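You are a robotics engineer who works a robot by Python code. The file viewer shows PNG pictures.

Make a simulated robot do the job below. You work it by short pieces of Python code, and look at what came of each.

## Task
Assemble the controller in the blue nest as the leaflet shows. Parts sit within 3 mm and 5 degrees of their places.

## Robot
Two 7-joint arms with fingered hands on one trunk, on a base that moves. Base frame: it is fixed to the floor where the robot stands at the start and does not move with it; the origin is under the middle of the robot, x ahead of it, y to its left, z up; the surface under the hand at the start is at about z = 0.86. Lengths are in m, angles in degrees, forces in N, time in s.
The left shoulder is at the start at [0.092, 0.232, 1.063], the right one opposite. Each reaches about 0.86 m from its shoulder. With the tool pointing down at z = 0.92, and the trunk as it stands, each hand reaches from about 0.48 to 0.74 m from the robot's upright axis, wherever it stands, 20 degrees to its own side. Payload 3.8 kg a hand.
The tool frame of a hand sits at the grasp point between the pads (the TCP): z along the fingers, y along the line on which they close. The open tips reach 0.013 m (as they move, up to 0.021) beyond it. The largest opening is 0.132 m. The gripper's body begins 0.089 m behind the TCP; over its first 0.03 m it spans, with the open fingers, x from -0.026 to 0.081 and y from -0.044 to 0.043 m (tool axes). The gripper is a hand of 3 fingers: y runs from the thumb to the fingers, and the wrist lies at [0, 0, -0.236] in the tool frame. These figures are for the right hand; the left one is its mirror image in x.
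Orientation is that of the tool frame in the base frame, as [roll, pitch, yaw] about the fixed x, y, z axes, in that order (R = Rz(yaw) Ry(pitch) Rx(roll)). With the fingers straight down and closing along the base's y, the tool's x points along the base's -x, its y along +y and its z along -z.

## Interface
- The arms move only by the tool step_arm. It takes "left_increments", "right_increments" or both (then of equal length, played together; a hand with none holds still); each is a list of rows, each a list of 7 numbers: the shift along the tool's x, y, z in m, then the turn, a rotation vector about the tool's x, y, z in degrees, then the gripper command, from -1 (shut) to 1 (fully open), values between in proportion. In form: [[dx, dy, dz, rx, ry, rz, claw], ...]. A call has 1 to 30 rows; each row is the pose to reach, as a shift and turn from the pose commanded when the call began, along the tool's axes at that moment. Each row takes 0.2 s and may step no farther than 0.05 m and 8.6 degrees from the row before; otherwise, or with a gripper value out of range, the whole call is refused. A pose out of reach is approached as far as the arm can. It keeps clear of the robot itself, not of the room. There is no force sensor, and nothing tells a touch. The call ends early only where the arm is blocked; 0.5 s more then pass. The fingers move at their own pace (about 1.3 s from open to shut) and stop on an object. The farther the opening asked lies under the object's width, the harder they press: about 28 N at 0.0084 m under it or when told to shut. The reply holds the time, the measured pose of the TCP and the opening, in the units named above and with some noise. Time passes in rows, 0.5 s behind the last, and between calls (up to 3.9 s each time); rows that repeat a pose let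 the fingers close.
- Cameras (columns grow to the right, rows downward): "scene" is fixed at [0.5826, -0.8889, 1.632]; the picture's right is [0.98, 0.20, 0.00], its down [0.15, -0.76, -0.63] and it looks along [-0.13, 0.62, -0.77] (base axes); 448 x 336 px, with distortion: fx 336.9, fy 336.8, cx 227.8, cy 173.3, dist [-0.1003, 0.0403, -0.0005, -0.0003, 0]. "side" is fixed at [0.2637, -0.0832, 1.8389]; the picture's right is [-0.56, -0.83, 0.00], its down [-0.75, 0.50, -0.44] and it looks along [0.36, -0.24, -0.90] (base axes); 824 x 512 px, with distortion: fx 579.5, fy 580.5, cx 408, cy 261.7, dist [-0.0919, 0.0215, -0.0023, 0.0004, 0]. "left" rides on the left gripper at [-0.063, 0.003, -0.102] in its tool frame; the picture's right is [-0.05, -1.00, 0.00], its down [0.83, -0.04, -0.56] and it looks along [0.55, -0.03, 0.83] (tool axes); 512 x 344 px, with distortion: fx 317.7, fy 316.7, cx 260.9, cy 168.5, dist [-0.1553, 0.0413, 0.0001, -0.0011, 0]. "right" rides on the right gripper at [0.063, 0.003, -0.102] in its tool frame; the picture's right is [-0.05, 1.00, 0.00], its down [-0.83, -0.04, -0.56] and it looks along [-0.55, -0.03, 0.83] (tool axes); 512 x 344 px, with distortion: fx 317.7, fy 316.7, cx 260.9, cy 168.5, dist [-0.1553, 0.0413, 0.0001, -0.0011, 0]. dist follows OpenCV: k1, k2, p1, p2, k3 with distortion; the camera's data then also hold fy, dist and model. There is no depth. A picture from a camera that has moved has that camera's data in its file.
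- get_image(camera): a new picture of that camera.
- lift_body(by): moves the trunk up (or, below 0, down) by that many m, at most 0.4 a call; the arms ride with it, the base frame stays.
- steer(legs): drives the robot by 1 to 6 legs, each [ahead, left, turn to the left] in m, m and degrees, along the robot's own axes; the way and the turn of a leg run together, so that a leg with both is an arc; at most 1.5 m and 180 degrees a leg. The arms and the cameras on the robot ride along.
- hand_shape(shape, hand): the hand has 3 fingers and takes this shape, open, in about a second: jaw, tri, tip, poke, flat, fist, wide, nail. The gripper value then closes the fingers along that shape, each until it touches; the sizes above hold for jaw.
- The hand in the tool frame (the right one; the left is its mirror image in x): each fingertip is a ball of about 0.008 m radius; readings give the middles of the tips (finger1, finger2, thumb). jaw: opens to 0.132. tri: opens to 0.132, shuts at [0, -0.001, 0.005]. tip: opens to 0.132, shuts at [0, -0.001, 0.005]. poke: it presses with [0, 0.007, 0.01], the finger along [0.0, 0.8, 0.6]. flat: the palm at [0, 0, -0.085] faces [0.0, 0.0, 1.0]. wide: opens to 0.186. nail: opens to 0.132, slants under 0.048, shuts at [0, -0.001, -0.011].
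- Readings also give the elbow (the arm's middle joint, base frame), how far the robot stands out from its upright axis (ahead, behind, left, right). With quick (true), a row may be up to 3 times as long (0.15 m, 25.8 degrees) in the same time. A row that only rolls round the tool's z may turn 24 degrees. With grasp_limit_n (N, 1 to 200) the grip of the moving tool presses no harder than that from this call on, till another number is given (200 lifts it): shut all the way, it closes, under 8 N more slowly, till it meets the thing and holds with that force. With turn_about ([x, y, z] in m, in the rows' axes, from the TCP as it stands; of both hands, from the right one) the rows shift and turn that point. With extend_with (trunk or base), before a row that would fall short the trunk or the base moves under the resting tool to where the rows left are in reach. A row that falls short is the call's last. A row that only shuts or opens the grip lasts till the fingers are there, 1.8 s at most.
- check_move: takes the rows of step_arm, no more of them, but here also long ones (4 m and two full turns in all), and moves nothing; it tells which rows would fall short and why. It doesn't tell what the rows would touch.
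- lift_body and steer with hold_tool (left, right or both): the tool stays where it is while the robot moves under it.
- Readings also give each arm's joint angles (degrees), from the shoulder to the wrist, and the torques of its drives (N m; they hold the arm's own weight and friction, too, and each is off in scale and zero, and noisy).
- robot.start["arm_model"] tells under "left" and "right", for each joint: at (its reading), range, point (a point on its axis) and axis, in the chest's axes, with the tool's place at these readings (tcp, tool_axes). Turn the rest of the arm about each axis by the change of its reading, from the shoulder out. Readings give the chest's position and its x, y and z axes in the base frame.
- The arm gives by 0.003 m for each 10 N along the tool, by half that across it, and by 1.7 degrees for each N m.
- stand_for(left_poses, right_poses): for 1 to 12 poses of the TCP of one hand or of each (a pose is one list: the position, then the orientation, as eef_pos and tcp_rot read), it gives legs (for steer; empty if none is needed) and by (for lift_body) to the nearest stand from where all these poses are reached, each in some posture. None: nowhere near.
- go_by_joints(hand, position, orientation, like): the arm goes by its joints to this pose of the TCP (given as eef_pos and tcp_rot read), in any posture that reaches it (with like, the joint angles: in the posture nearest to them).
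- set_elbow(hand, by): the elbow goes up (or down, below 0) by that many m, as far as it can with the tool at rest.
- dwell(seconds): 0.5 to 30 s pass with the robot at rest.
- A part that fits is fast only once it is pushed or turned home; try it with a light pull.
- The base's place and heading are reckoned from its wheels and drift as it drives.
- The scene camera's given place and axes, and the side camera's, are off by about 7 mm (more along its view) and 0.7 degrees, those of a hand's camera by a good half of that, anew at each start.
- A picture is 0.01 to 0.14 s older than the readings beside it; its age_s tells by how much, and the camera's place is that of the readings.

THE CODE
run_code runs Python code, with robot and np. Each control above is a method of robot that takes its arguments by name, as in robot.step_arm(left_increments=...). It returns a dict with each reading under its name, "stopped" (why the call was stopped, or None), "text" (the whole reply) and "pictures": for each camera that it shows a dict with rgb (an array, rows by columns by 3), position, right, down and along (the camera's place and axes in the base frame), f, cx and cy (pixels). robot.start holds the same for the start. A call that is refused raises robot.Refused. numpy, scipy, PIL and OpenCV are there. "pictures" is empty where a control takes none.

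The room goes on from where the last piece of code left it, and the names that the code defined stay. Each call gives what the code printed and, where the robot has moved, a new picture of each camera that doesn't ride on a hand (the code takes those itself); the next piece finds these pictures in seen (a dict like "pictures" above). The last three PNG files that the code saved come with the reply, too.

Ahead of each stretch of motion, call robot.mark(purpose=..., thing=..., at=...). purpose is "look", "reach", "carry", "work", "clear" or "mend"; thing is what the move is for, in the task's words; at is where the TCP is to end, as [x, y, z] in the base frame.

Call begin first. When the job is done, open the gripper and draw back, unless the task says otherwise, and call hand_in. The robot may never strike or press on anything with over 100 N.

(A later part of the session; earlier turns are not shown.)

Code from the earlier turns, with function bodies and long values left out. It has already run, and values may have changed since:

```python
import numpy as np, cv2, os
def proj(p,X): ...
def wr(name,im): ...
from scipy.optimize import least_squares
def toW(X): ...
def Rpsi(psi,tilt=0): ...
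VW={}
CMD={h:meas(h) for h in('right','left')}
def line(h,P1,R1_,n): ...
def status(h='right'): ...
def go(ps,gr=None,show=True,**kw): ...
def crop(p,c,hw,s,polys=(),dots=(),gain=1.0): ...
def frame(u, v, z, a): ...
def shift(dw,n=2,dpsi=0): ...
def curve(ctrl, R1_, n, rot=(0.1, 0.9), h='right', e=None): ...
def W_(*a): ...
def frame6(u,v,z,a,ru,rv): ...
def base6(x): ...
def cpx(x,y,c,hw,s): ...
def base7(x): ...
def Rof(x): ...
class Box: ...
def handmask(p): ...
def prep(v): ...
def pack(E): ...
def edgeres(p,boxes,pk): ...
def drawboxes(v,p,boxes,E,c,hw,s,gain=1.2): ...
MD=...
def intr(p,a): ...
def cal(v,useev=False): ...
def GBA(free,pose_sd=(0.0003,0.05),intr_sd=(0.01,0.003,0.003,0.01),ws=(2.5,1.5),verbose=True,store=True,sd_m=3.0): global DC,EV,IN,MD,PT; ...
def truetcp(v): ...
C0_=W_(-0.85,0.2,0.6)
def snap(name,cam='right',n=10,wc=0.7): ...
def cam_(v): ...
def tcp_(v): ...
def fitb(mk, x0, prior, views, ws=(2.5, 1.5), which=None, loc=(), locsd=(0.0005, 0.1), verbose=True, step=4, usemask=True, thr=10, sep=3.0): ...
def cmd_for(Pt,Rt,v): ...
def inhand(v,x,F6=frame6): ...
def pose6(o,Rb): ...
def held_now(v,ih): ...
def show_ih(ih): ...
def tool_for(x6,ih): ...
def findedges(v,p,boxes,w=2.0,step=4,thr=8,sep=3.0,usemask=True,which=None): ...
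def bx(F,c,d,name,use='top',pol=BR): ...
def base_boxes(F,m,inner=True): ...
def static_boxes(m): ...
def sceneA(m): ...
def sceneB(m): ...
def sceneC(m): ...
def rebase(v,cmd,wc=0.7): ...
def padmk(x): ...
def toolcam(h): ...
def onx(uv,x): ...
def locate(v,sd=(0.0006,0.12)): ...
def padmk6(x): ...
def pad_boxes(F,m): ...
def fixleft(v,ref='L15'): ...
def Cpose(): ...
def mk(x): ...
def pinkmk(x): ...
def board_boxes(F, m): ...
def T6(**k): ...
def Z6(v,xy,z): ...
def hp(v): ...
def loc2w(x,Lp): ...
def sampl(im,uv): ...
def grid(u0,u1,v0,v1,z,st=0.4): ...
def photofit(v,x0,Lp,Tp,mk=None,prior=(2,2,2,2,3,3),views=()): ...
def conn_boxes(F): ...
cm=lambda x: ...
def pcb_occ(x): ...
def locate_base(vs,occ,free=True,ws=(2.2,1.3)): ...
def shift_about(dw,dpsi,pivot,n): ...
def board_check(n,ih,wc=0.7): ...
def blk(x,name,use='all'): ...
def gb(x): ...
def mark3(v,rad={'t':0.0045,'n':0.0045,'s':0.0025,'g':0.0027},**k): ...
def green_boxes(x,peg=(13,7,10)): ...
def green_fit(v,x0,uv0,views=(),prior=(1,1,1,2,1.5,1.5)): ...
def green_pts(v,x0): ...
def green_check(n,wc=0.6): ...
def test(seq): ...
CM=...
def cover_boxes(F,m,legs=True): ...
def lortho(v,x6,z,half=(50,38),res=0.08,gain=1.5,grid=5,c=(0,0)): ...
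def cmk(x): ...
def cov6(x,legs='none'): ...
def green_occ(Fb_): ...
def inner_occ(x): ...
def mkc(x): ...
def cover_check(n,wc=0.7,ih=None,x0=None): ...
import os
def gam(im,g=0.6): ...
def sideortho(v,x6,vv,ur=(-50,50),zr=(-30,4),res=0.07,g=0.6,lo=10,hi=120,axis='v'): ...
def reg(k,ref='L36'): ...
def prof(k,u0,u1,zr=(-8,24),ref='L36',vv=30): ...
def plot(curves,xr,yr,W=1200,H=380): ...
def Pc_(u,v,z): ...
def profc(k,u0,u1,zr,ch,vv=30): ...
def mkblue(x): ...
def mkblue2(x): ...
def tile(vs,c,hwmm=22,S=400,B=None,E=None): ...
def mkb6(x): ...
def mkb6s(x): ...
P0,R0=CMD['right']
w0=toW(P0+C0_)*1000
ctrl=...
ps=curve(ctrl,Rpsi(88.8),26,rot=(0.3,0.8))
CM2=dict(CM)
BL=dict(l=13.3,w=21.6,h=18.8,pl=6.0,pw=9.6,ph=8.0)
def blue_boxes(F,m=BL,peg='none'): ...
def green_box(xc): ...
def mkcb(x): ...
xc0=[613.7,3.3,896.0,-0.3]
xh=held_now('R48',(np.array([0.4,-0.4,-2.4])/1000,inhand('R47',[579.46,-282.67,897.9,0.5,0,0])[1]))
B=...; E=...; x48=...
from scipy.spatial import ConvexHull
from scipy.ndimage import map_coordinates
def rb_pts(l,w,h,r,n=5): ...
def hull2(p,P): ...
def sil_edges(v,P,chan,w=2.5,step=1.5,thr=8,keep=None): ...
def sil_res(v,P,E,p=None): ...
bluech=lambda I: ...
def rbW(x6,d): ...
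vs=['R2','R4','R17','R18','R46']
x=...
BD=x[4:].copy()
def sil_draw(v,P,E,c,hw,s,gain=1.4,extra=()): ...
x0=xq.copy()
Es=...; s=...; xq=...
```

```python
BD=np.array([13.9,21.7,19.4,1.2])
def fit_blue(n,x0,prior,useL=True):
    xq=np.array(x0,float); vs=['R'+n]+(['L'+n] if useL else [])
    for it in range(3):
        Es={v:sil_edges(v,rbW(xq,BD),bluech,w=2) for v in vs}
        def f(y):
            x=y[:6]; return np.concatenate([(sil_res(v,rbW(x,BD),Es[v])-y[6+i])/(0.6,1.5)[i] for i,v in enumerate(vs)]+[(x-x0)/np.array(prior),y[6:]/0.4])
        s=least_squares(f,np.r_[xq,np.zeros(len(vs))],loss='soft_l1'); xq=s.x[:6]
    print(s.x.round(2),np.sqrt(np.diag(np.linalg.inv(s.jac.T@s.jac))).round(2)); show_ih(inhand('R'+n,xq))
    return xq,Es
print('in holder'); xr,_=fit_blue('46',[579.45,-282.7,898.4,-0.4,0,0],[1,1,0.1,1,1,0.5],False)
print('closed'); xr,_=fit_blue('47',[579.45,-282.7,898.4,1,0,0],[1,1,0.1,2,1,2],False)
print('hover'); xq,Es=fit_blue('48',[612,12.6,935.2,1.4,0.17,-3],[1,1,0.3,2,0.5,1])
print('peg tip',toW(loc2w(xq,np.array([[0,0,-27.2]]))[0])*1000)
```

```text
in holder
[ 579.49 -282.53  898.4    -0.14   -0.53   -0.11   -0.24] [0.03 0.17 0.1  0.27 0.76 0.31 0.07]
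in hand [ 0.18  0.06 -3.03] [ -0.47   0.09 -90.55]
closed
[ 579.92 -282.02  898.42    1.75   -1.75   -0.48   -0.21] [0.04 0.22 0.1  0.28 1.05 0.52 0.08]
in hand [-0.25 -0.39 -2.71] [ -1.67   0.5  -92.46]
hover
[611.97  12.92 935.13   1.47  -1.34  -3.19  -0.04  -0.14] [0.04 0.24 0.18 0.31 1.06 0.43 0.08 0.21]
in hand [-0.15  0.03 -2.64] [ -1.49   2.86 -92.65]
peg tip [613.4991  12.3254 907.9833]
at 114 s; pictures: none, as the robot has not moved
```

```python
ihB=inhand('R48',[611.97,12.85,935.1,1.47,-0.8,-3.1]); show_ih(ihB)
Pt,Rt=tool_for([612.35,13.4,925.3,-0.55,0,0],ihB); Pc1,Rc1=cmd_for(Pt,Rt,'R48')
print(toW(Pc1-CMD['right'][0])*1000)
robot.mark(purpose='carry',thing='blue block',at=(Pt-np.array([0,0,0.0105])).tolist())
go(line('right',Pc1,Rc1,4),show=False); status()
def blue_check(n,ih,xc):
    snap('R'+n,n=20); snap('L'+n,'left',n=20); fixleft('L'+n)
    xh=held_now('R'+n,ih)
    def mk(x): 
        b=blue_boxes(frame6(*xh)); b[0].use='none'
        return static_boxes(MD)+cover_boxes(frame(*x[:4]),CM2)+green_box(x)+b
    x,E,B=fitb(mk,xc,[1,1,0.1,1],['R'+n,'L'+n],ws=(3,2,1.3),loc=('R'+n,'L'+n),locsd=(0.0006,0.12),step=2,sep=2.0)
    xh=held_now('R'+n,ih); print('held',xh.round(2)); xq,Es=fit_blue(n,xh,[1,1,0.3,2,0.5,1]); B=mk(x)
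    print('tip(ih)',toW(loc2w(xh,np.array([[0,0,-27.2]]))[0])*1000,'tip(fit)',toW(loc2w(xq,np.array([[0,0,-27.2]]))[0])*1000,'hole',toW(loc2w(np.r_[x,0,0],np.array([[CM['h1u'],CM['h1v'],0]]))[0])*1000)
    print('TCP',toW(tcp_('R'+n)[0])*1000,'cmd',toW(CMD['right'][0]+C0_)*1000)
    wr('a.png',drawboxes('R'+n,cam_('R'+n),B,E['R'+n],(258,95),(110,90),6.4,1.5))
    c=proj(cam_('L'+n),W_(612.4,13.4,905))
    wr('b.png',np.hstack([drawboxes('L'+n,cam_('L'+n),B,E['L'+n],c,(22,30),15,1.7)[::-1,::-1],crop(VW['L'+n],c,(22,30),15,gain=1.7)[::-1,::-1]]))
    return x,xq
xc49,xq49=blue_check('49',ihB,[613.5,3.7,895.9,-0.6])
```

```text
in hand [-0.08  0.03 -2.6 ] [ -0.95   2.77 -92.65]
[ 0.2369  0.5863 -9.799 ]
t 114.7 TCP W [612.4817  14.4484 922.5337] psi 86.57 | meas-cmd mm [-0.6052  0.8621  0.9327] rot [ 0.19 -0.16 -0.22]
  read-cam [ 0.8073 -0.6487 -0.8337] gap 0.0109 tips [[0.0122, 0.0118, 0.0051], [-0.0123, 0.0127, 0.005], [0.0006, -0.0123, 0.0039]]
  q [130.0, 51.9, -78.1, 106.7, -70.1, 88.9, 92.8] tau [13.5, 4.36, 5.73, 0.15, 0.08, 0.18, 0.18] chest [0.2087, -0.0742, 1.0493]
x [613.35   4.12 895.86  -0.35] sd [0.07 0.09 0.08 0.15]
   R49 322 med 0.20 [ 0.06  0.05 -0.49  0.07 -0.01 -0.01]
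   L49 318 med 0.34 [-0.07 -0.34  0.11 -0.07  0.03  0.03]
held [612.36  13.67 925.25  -0.78  -0.04   0.17]
[612.3   13.83 925.4   -0.41  -1.3   -0.38  -0.12   0.05] [0.04 0.25 0.19 0.37 1.1  0.45 0.09 0.2 ]
in hand [-0.25  0.1  -2.74] [ -2.24   3.31 -93.02]
tip(ih) [612.2764  13.65   898.0547] tip(fit) [612.475   13.2144 898.2079] hole [612.2346  13.7141 895.8639]
TCP [612.2445  13.6258 922.6541] cmd [612.2369  13.7863 922.201 ]
at 115 s; pictures: scene, side, a.png, b.png
```

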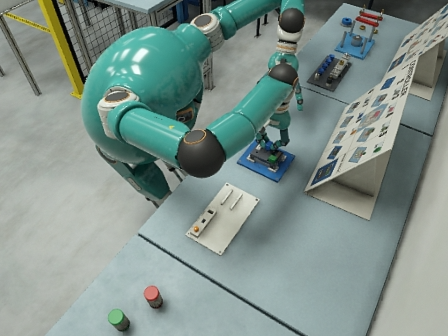

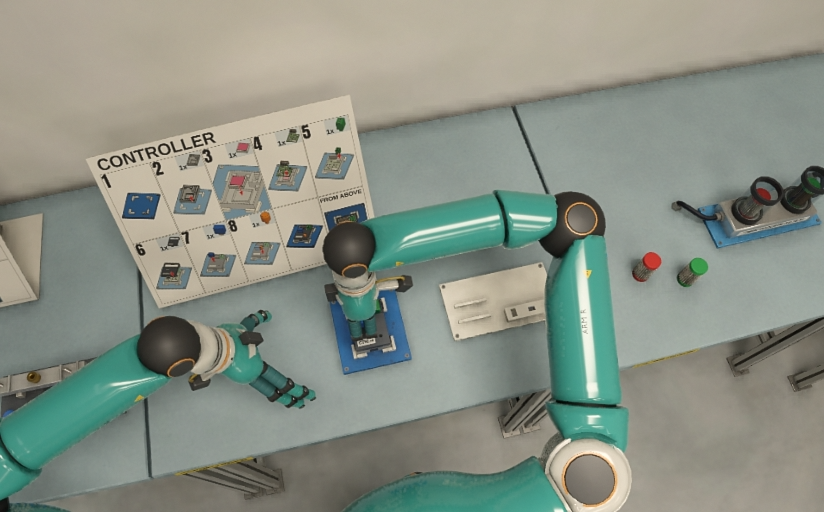

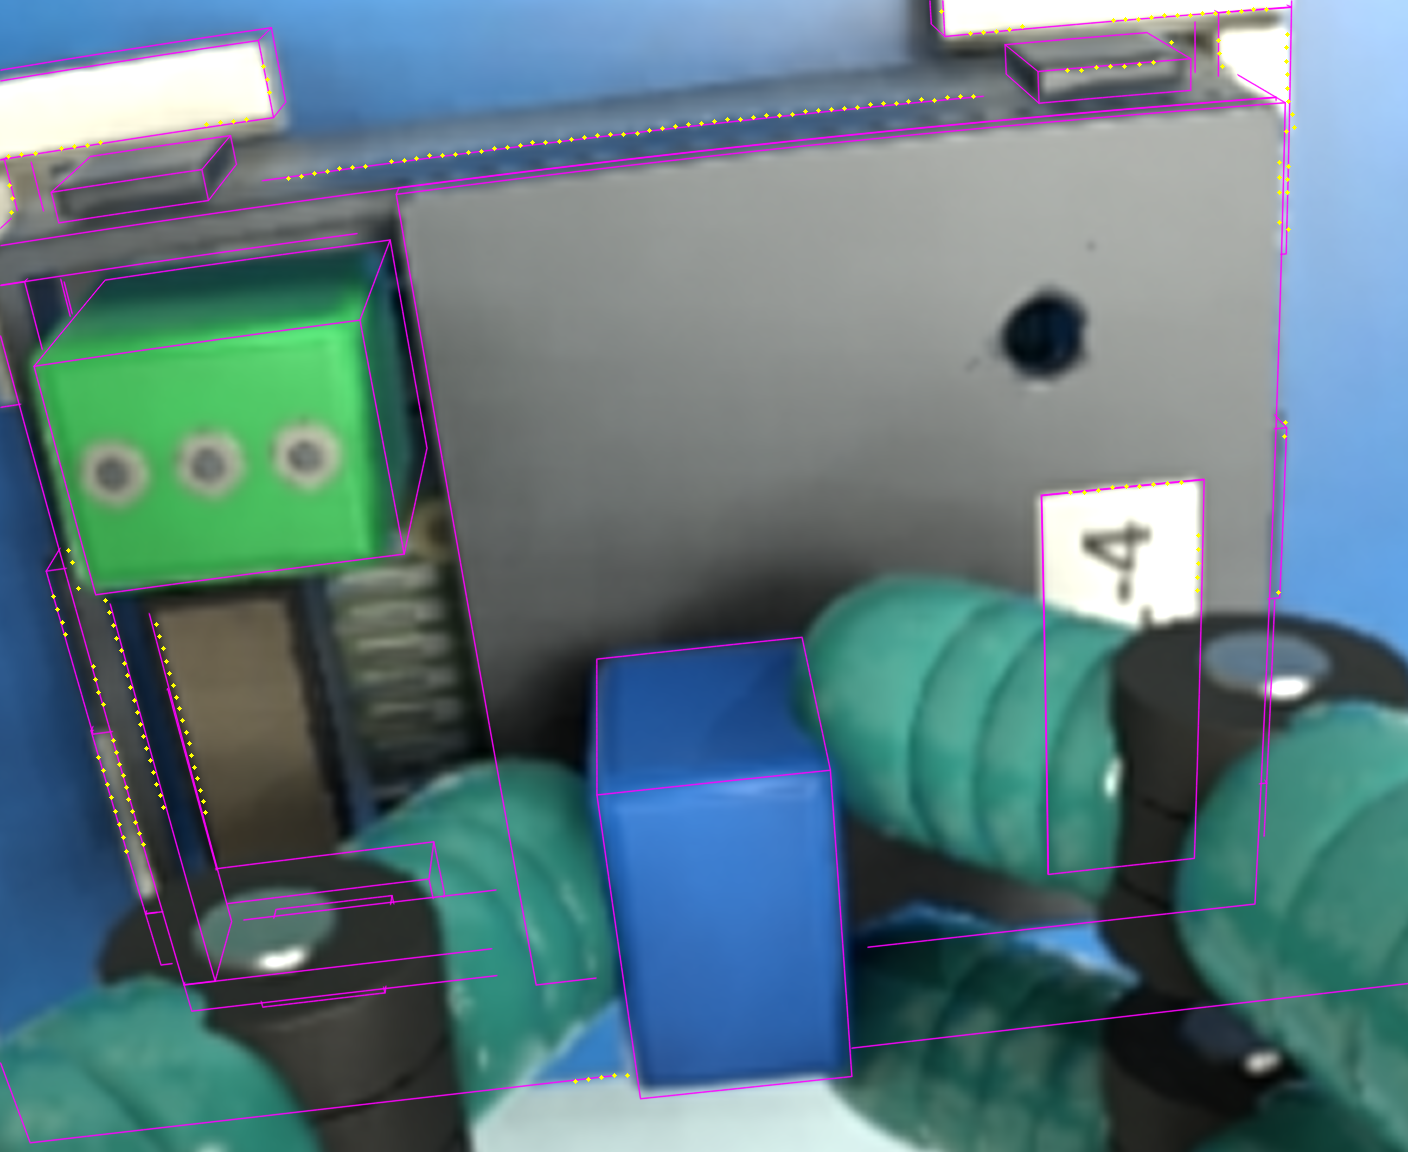

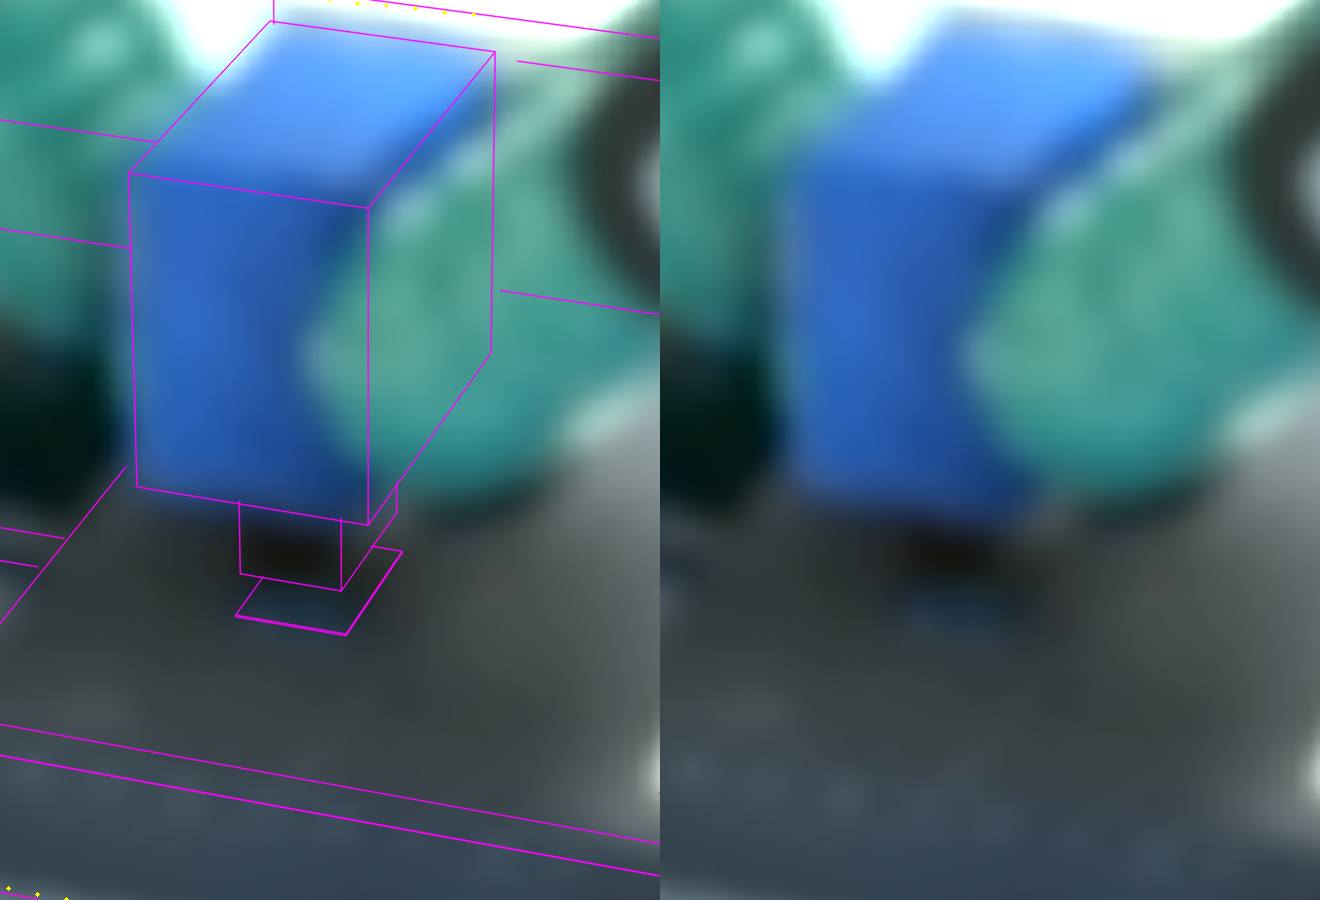

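```python
go(shift((0.15,0.15,-6),3,0),show=False); status()
xc50,xq50=blue_check('50',ihB,[613.5,3.9,895.9,-0.5])
```

```text
t 115.6 TCP W [612.386   14.2337 918.3544] psi 86.61 | meas-cmd mm [-0.851   0.4974  2.7534] rot [ 0.12 -0.12 -0.17]
  read-cam [ 0.5221 -1.1158 -0.2544] gap 0.0111 tips [[0.0122, 0.0118, 0.0051], [-0.0123, 0.0127, 0.005], [0.0008, -0.013, 0.0028]]
  q [129.5, 51.8, -78.2, 107.0, -70.7, 88.5, 92.9] tau [11.54, 1.93, 4.11, 0.68, 0.14, 0.11, 0.1] chest [0.2085, -0.0741, 1.0493]
x [613.17   4.06 895.91  -0.48] sd [0.07 0.08 0.08 0.14]
   R50 309 med 0.18 [-0.03  0.69 -1.23  0.01 -0.06  0.  ]
   L50 316 med 0.31 [-0.21 -0.29 -0.07 -0.07  0.02  0.02]
held [612.7   13.89 920.82  -0.77  -0.05   0.17]
[612.57  13.95 921.51  -0.15  -0.92  -0.13  -0.07   0.02] [0.04 0.23 0.22 0.35 0.91 0.45 0.09 0.2 ]
in hand [-0.14  0.2  -3.28] [ -1.85   3.06 -93.27]
tip(ih) [612.6209  13.87   893.6222] tip(fit) [612.6256  13.5145 894.3167] hole [612.0724  13.6555 895.9063]
TCP [612.591   13.8532 918.2216] cmd [612.3869  13.9363 916.201 ]
at 116 s; pictures: scene, side, a.png, b.png
```

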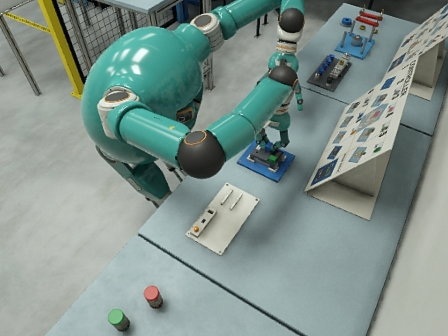

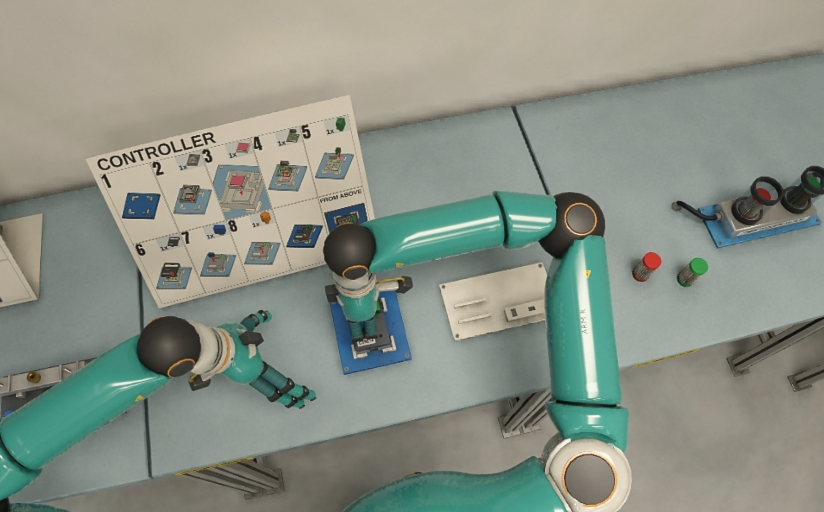

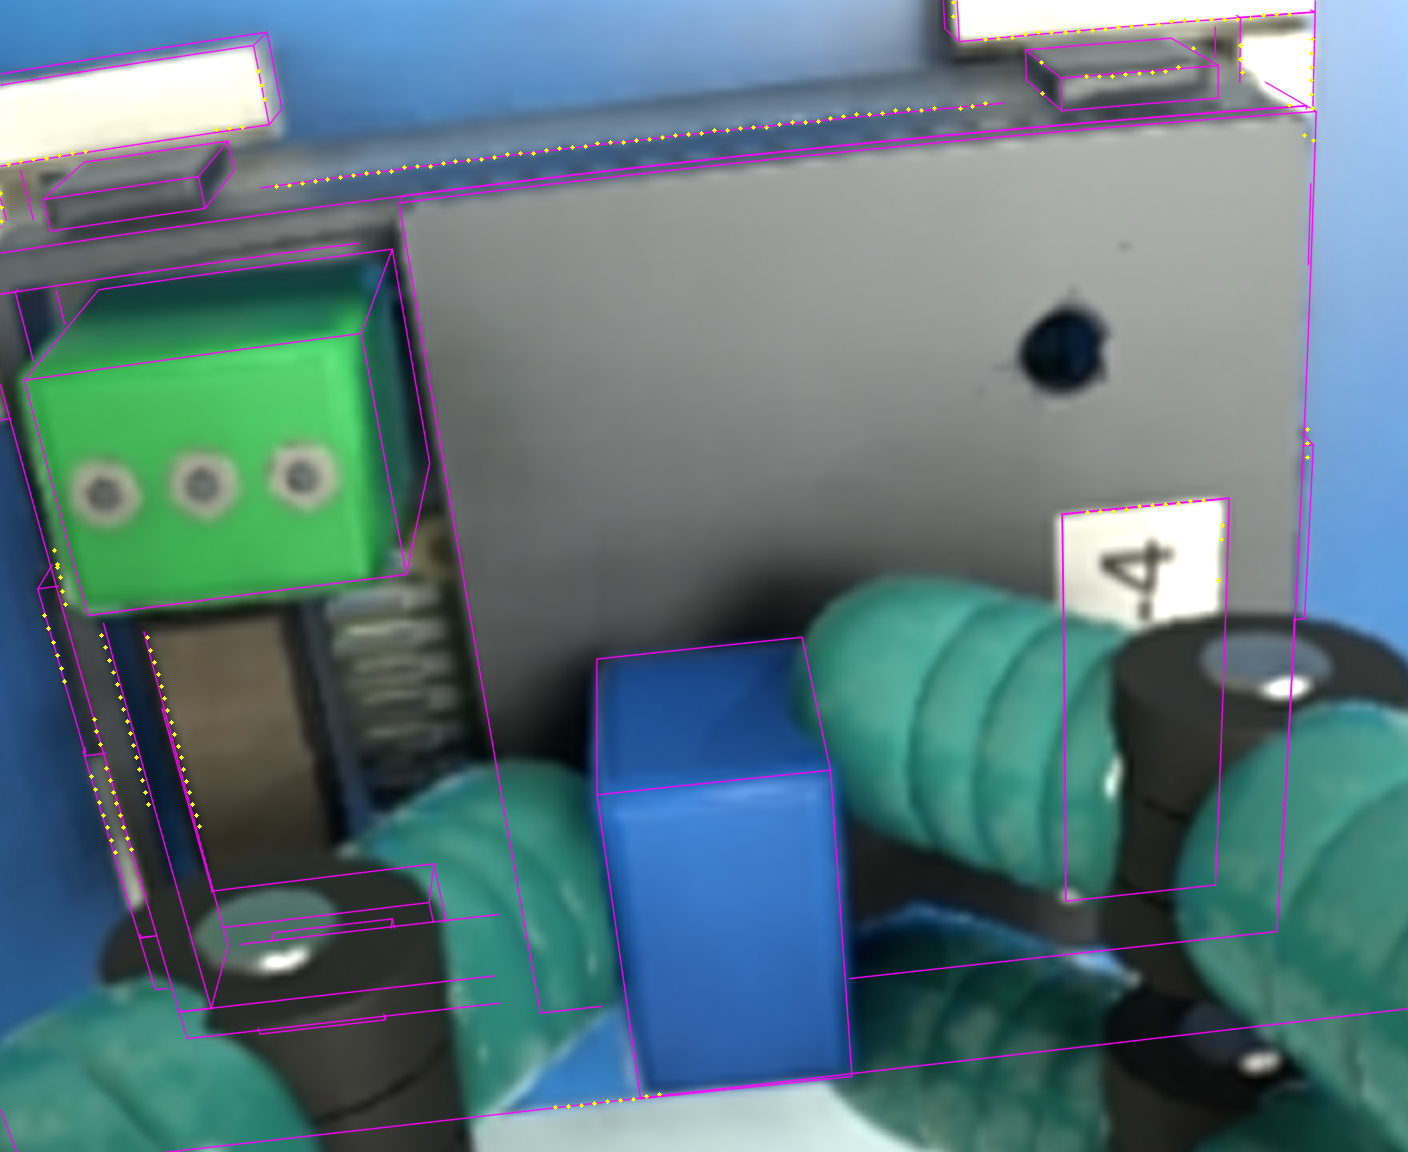

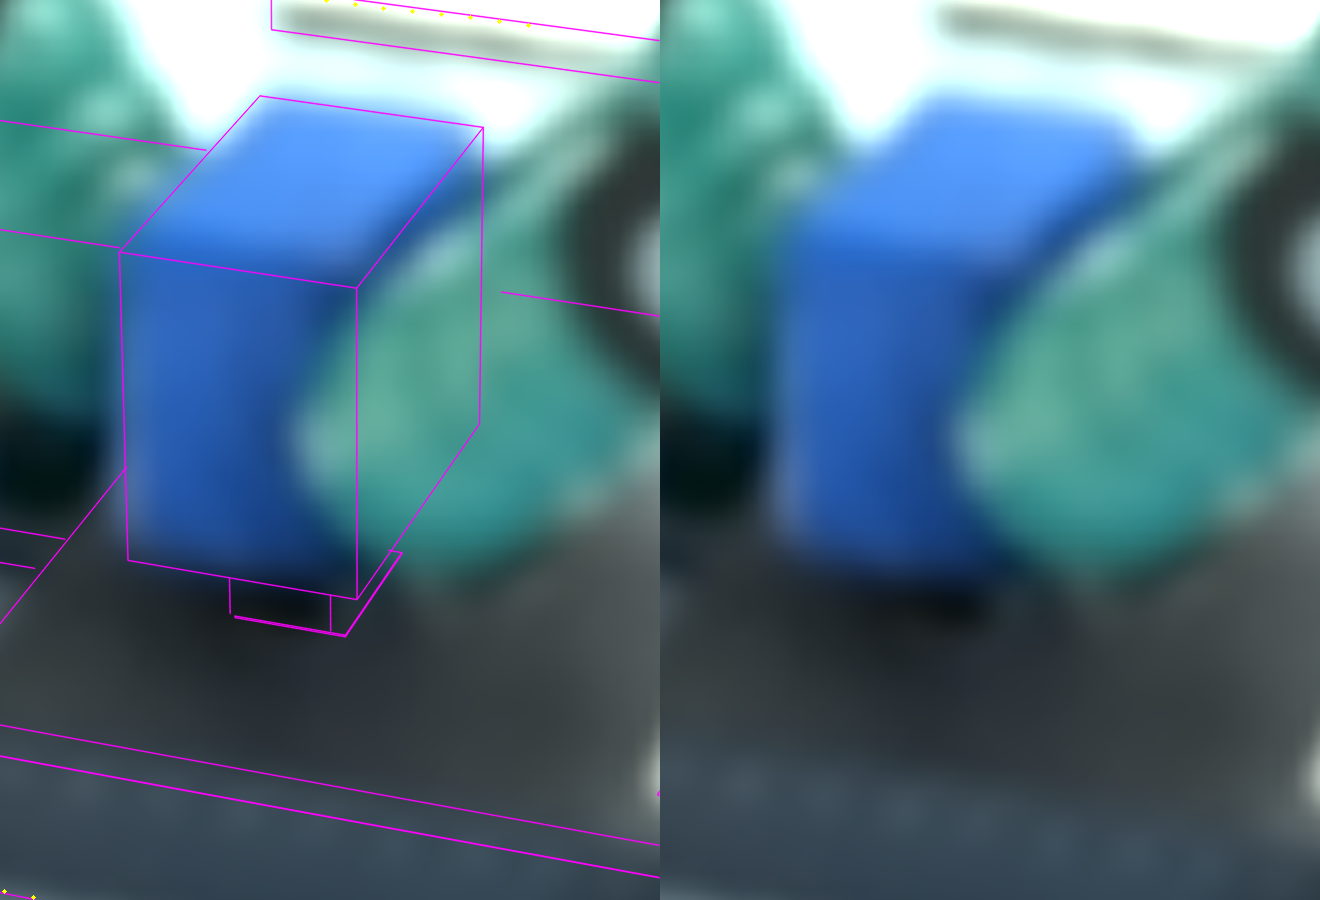

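```python
x48b=np.array([611.97,12.85,935.1,1.47,-0.8,-3.1])
def boxlines(v,x6,c,d):
    p=cam_(v); S=np.array([[sx,sy,sz] for sx in(-1,1) for sy in(-1,1) for sz in(-1,1)]); q=proj(p,loc2w(x6,np.array(c)+S*np.array(d)/2))
    return [q[[i,j]] for i in range(8) for j in range(i) if np.abs(S[i]-S[j]).sum()==2]
I=np.asarray(VW['L48']['rgb'],float); Y=np.clip(((I[...,0]+I[...,1])/2-I[...,2])*3+128,0,255)
c=proj(cam_('L48'),W_(612.4,13.4,908)); 
pl=boxlines('L48',x48b,(0,0,-19.2-4),(6,9.6,8))+boxlines('L48',x48b,(0,0,-9.6),(13.7,21.6,19.2))+boxlines('L48',np.r_[x48[:4],0,0],(CM['h1u'],CM['h1v'],0),(6.6,10.2,0.001))
wr('a.png',np.hstack([crop(VW['L48'],c,(11,19),22,gain=2.0)[::-1,::-1],crop(VW['L48'],c,(11,19),22,polys=pl,gain=2.0)[::-1,::-1],crop({'rgb':np.dstack([Y]*3)},c,(11,19),22,polys=pl)[::-1,::-1]]))
snap('S50','side',n=10); snap('C50','scene',n=10)
wr('b.png',np.hstack([crop(VW['S50'],proj(cam_('S50'),W_(580,-283,879)),(30,30),10),crop(VW['C50'],proj(cam_('C50'),W_(580,-283,879)),(30,30),10)]))
wr('c.png',np.hstack([gam(crop(VW[k],proj(cam_('L50'),W_(612.4,13.4,900)),(14,16),18,gain=3.0),0.8)[::-1,::-1] for k in('L46','L49','L50')]))
```

```text
at 116 s; pictures: a.png, b.png, c.png
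```

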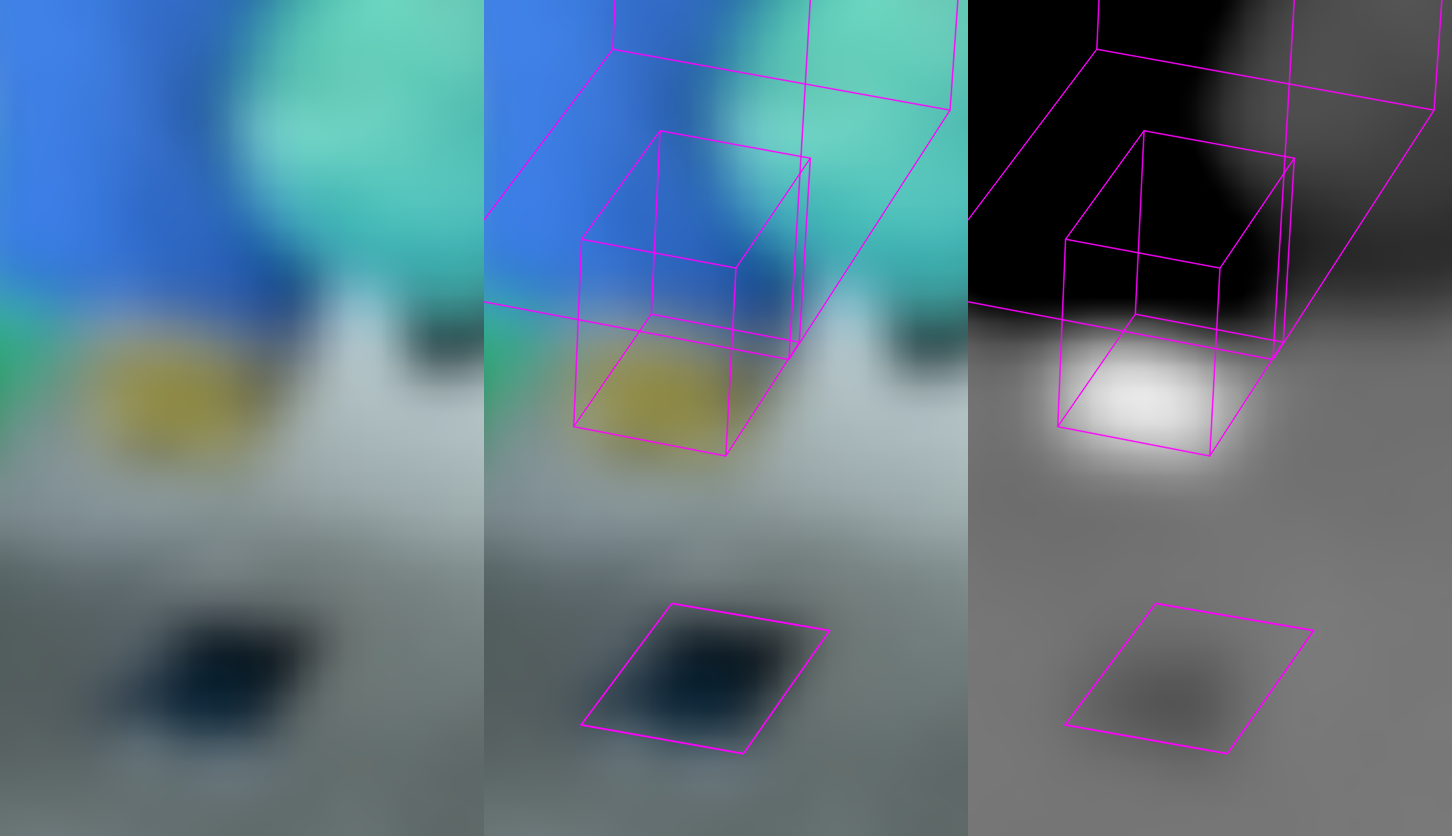

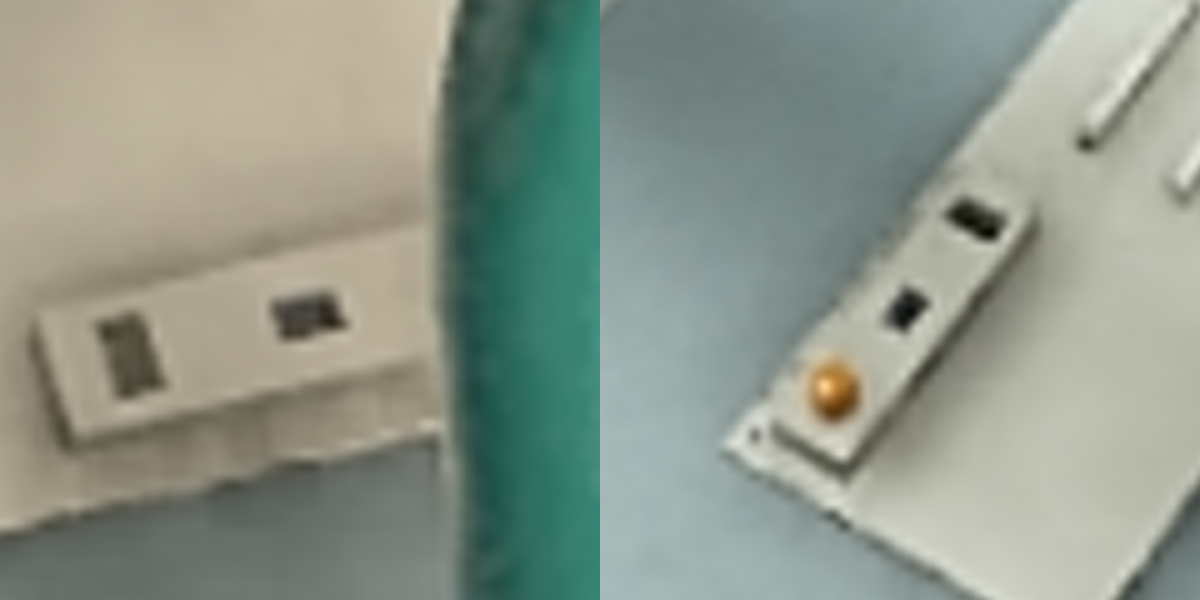

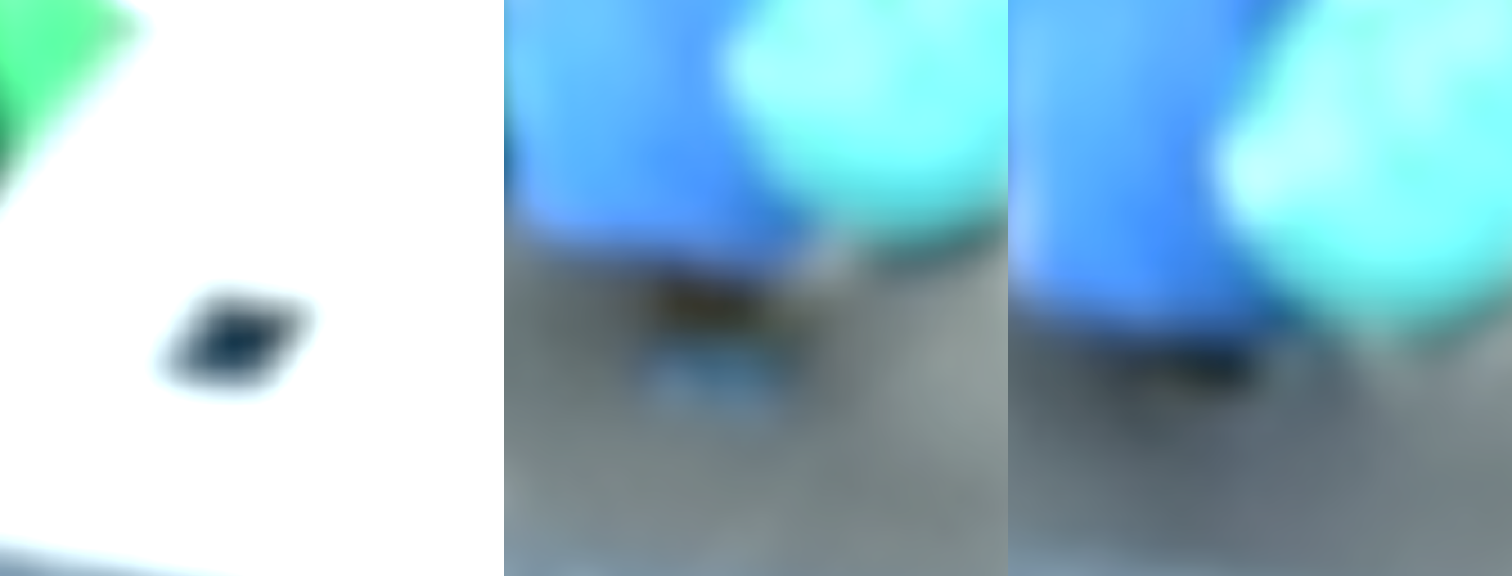

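```python
robot.mark(purpose='work',thing='blue block',at=W_(612.3,13.9,907.5).tolist())
go(shift((-0.1,0,-5),3,0),grasp_limit_n=20,show=False); status()
xc51,xq51=blue_check('51',ihB,[613.4,3.9,895.9,-0.5])
```

```text
t 116.6 TCP W [612.6455  15.0465 914.3989] psi 86.56 | meas-cmd mm [-0.4915  1.3102  3.7979] rot [ 0.25 -0.29 -0.23]
  read-cam [ 0.3135 -0.945  -2.4989] gap 0.0114 tips [[0.0122, 0.0118, 0.0051], [-0.0123, 0.0127, 0.005], [0.0008, -0.013, 0.0028]]
  q [129.7, 51.7, -80.3, 107.2, -70.8, 86.5, 92.6] tau [10.69, 2.1, 3.42, 0.63, 0.24, 0.13, 0.06] chest [0.2073, -0.0742, 1.0508]
x [613.19   3.98 895.81  -0.74] sd [0.07 0.08 0.1  0.14]
   R51 343 med 0.22 [ 0.01  1.29 -1.17  0.08  0.03 -0.03]
   L51 314 med 0.33 [ 0.09  0.39 -0.25 -0.2   0.05  0.12]
held [612.54  14.57 916.37  -0.75   0.02   0.05]
[612.42  14.33 917.41   0.08  -0.17   0.36  -0.1    0.15] [0.04 0.19 0.25 0.35 0.53 0.47 0.09 0.22]
in hand [ 0.14  0.18 -3.65] [ -1.19   2.44 -93.47]
tip(ih) [612.5209  14.5764 889.166 ] tip(fit) [612.2516  14.2511 890.2136] hole [612.1383  13.5817 895.8142]
TCP [612.4381  14.5298 913.7653] cmd [612.2869  13.9363 911.201 ]
at 117 s; pictures: scene, side, a.png, b.png
```

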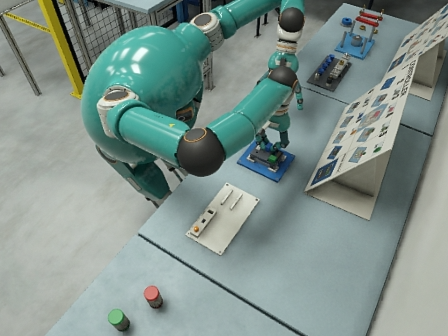

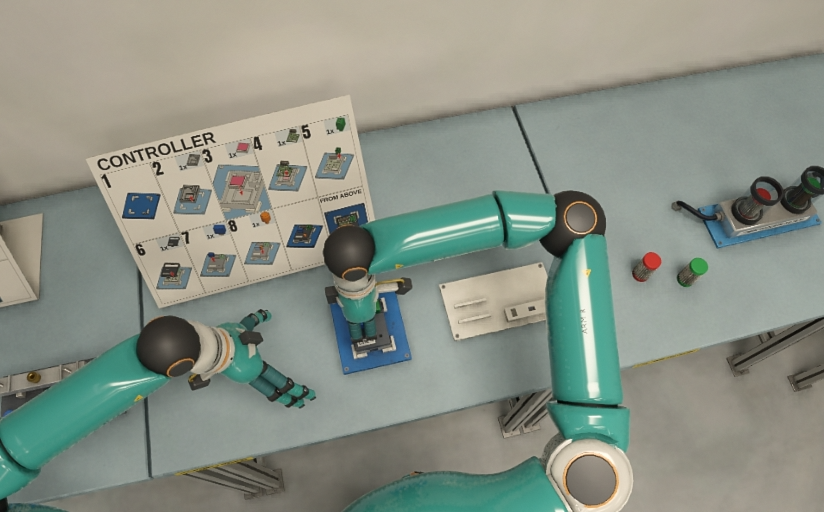

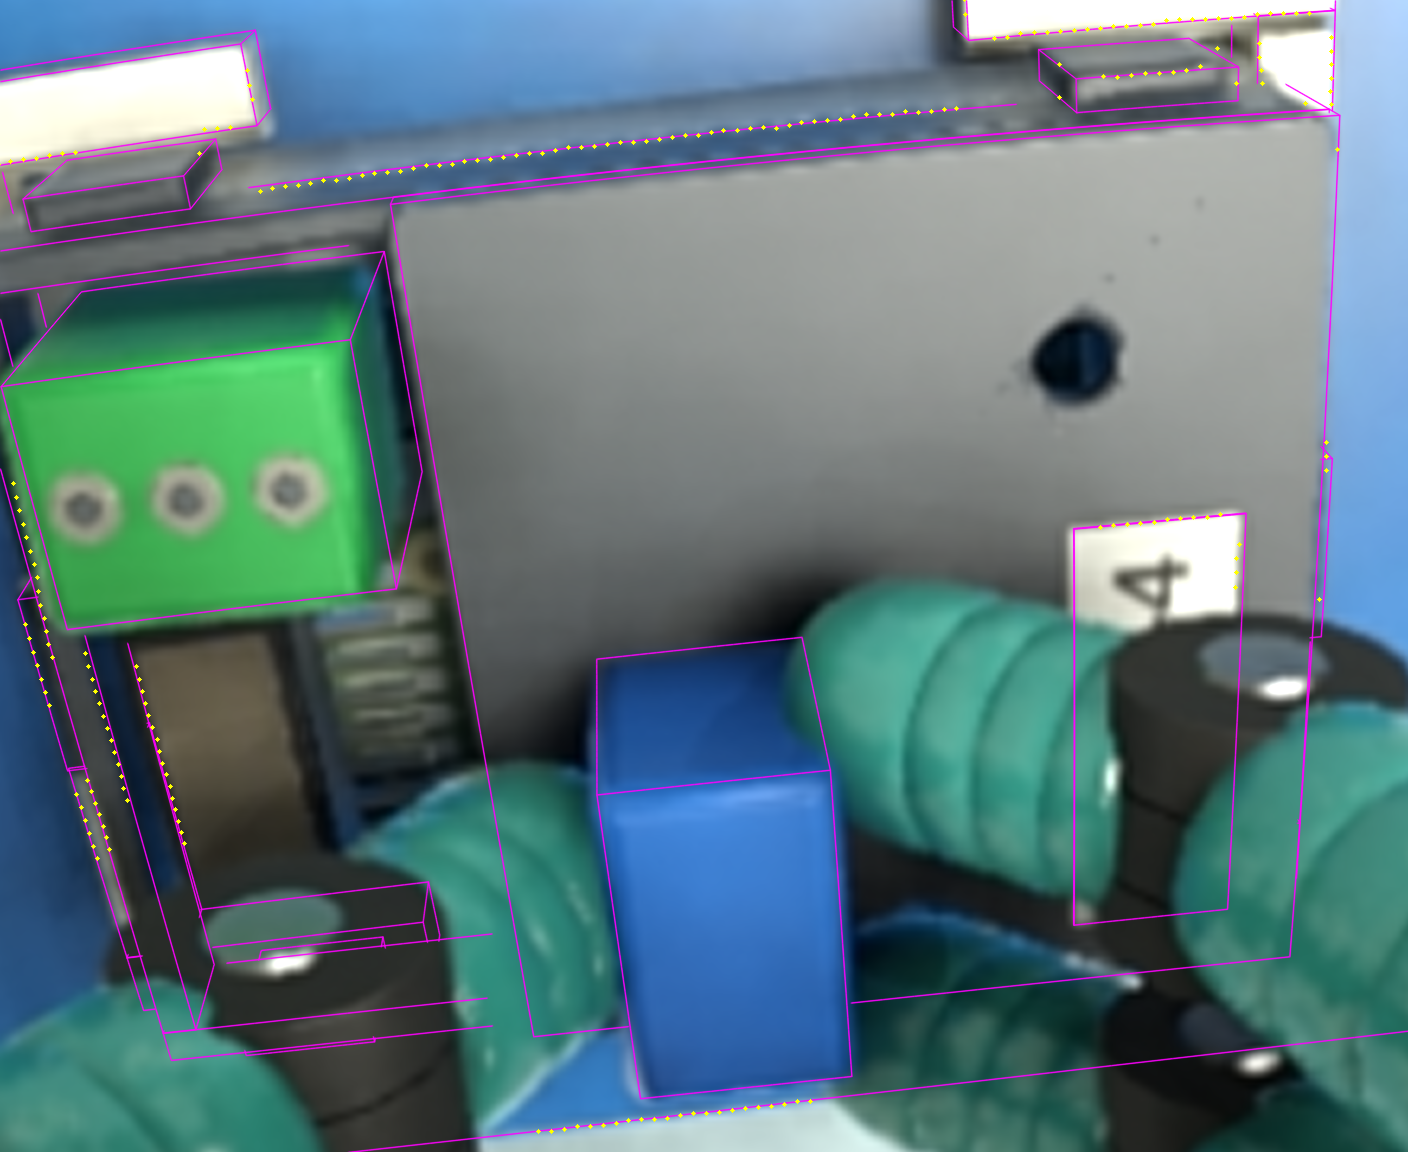

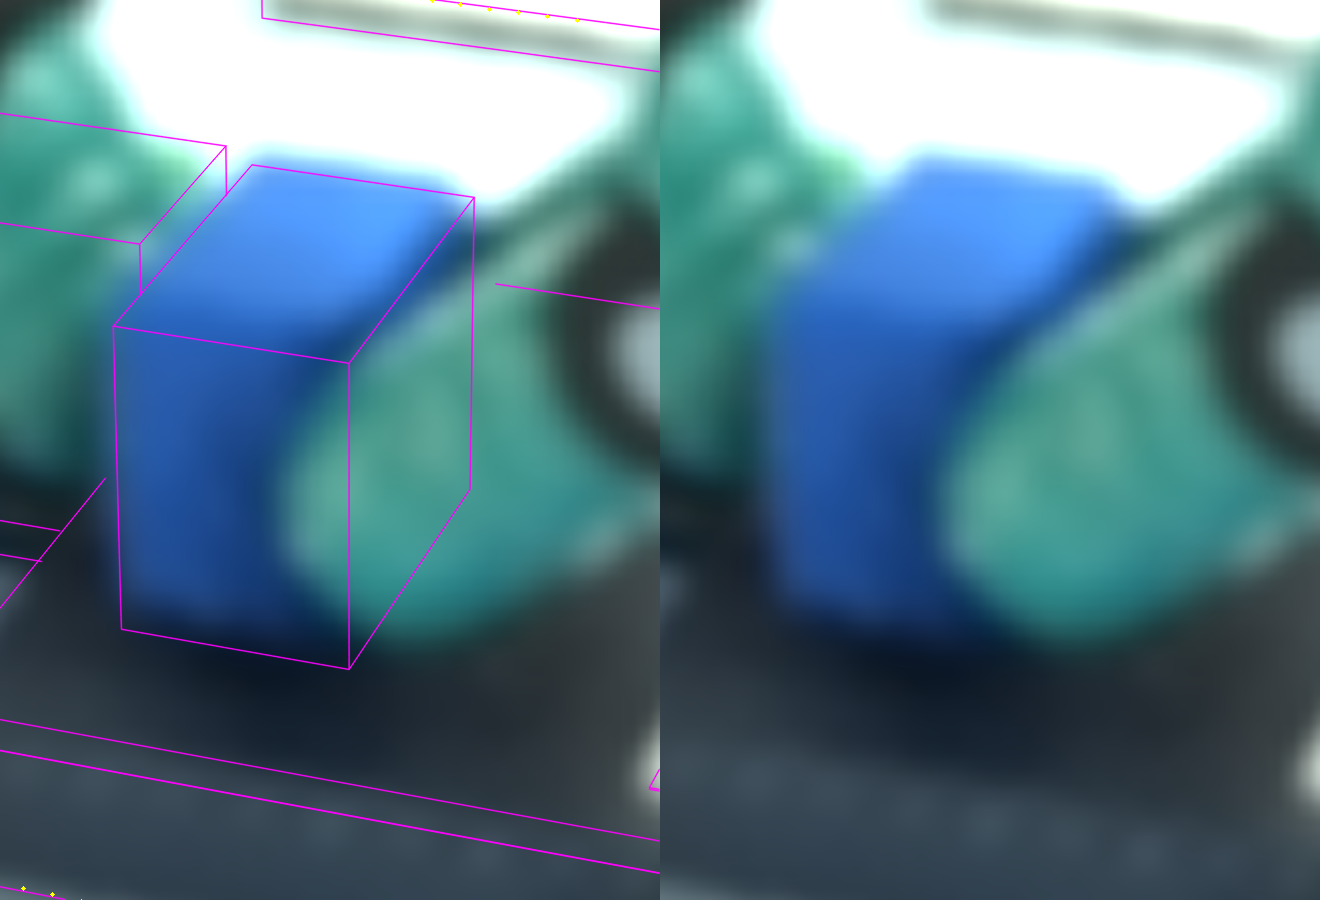

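```python
go(shift((0,-0.1,-6.3),3,0),grasp_limit_n=22,show=False); status()
ihB2=inhand('R51',xq51)
xc52,xq52=blue_check('52',ihB2,[613.4,3.9,895.9,-0.5])
```

```text
t 117.4 TCP W [613.1754  14.2016 910.328 ] psi 86.68 | meas-cmd mm [0.0384 0.5653 6.0271] rot [ 0.36 -0.32 -0.11]
  read-cam [ 1.0397 -0.582   0.072 ] gap 0.0119 tips [[0.0123, 0.0114, 0.0034], [-0.0123, 0.0127, 0.005], [0.0008, -0.013, 0.0028]]
  q [129.4, 51.7, -80.4, 107.4, -71.2, 86.2, 92.6] tau [7.98, 0.97, 1.91, 0.94, -0.24, 0.06, 0.11] chest [0.207, -0.0741, 1.0504]
x [612.68   5.73 896.48   1.09] sd [0.08 0.1  0.14 0.19]
   R52 308 med 0.34 [ 0.78  2.2  -3.28 -0.08  0.05 -0.48]
   L52 286 med 0.37 [-0.63 -0.15 -0.31 -0.06  0.    0.03]
held [611.89  13.9  914.25   0.58   0.09   0.08]
[611.83  14.13 914.42   0.17  -0.04  -0.03  -0.08   0.41] [0.04 0.17 0.21 0.36 0.5  0.44 0.09 0.25]
in hand [-0.09  0.27 -3.8 ] [ -1.3    2.56 -93.06]
tip(ih) [611.8527  13.9369 887.0527] tip(fit) [611.8428  14.1098 887.2173] hole [611.3225  15.2907 896.4848]
TCP [611.9213  14.1077 910.6061] cmd [612.2869  13.8363 904.901 ]
at 117 s; pictures: scene, side, a.png, b.png
```

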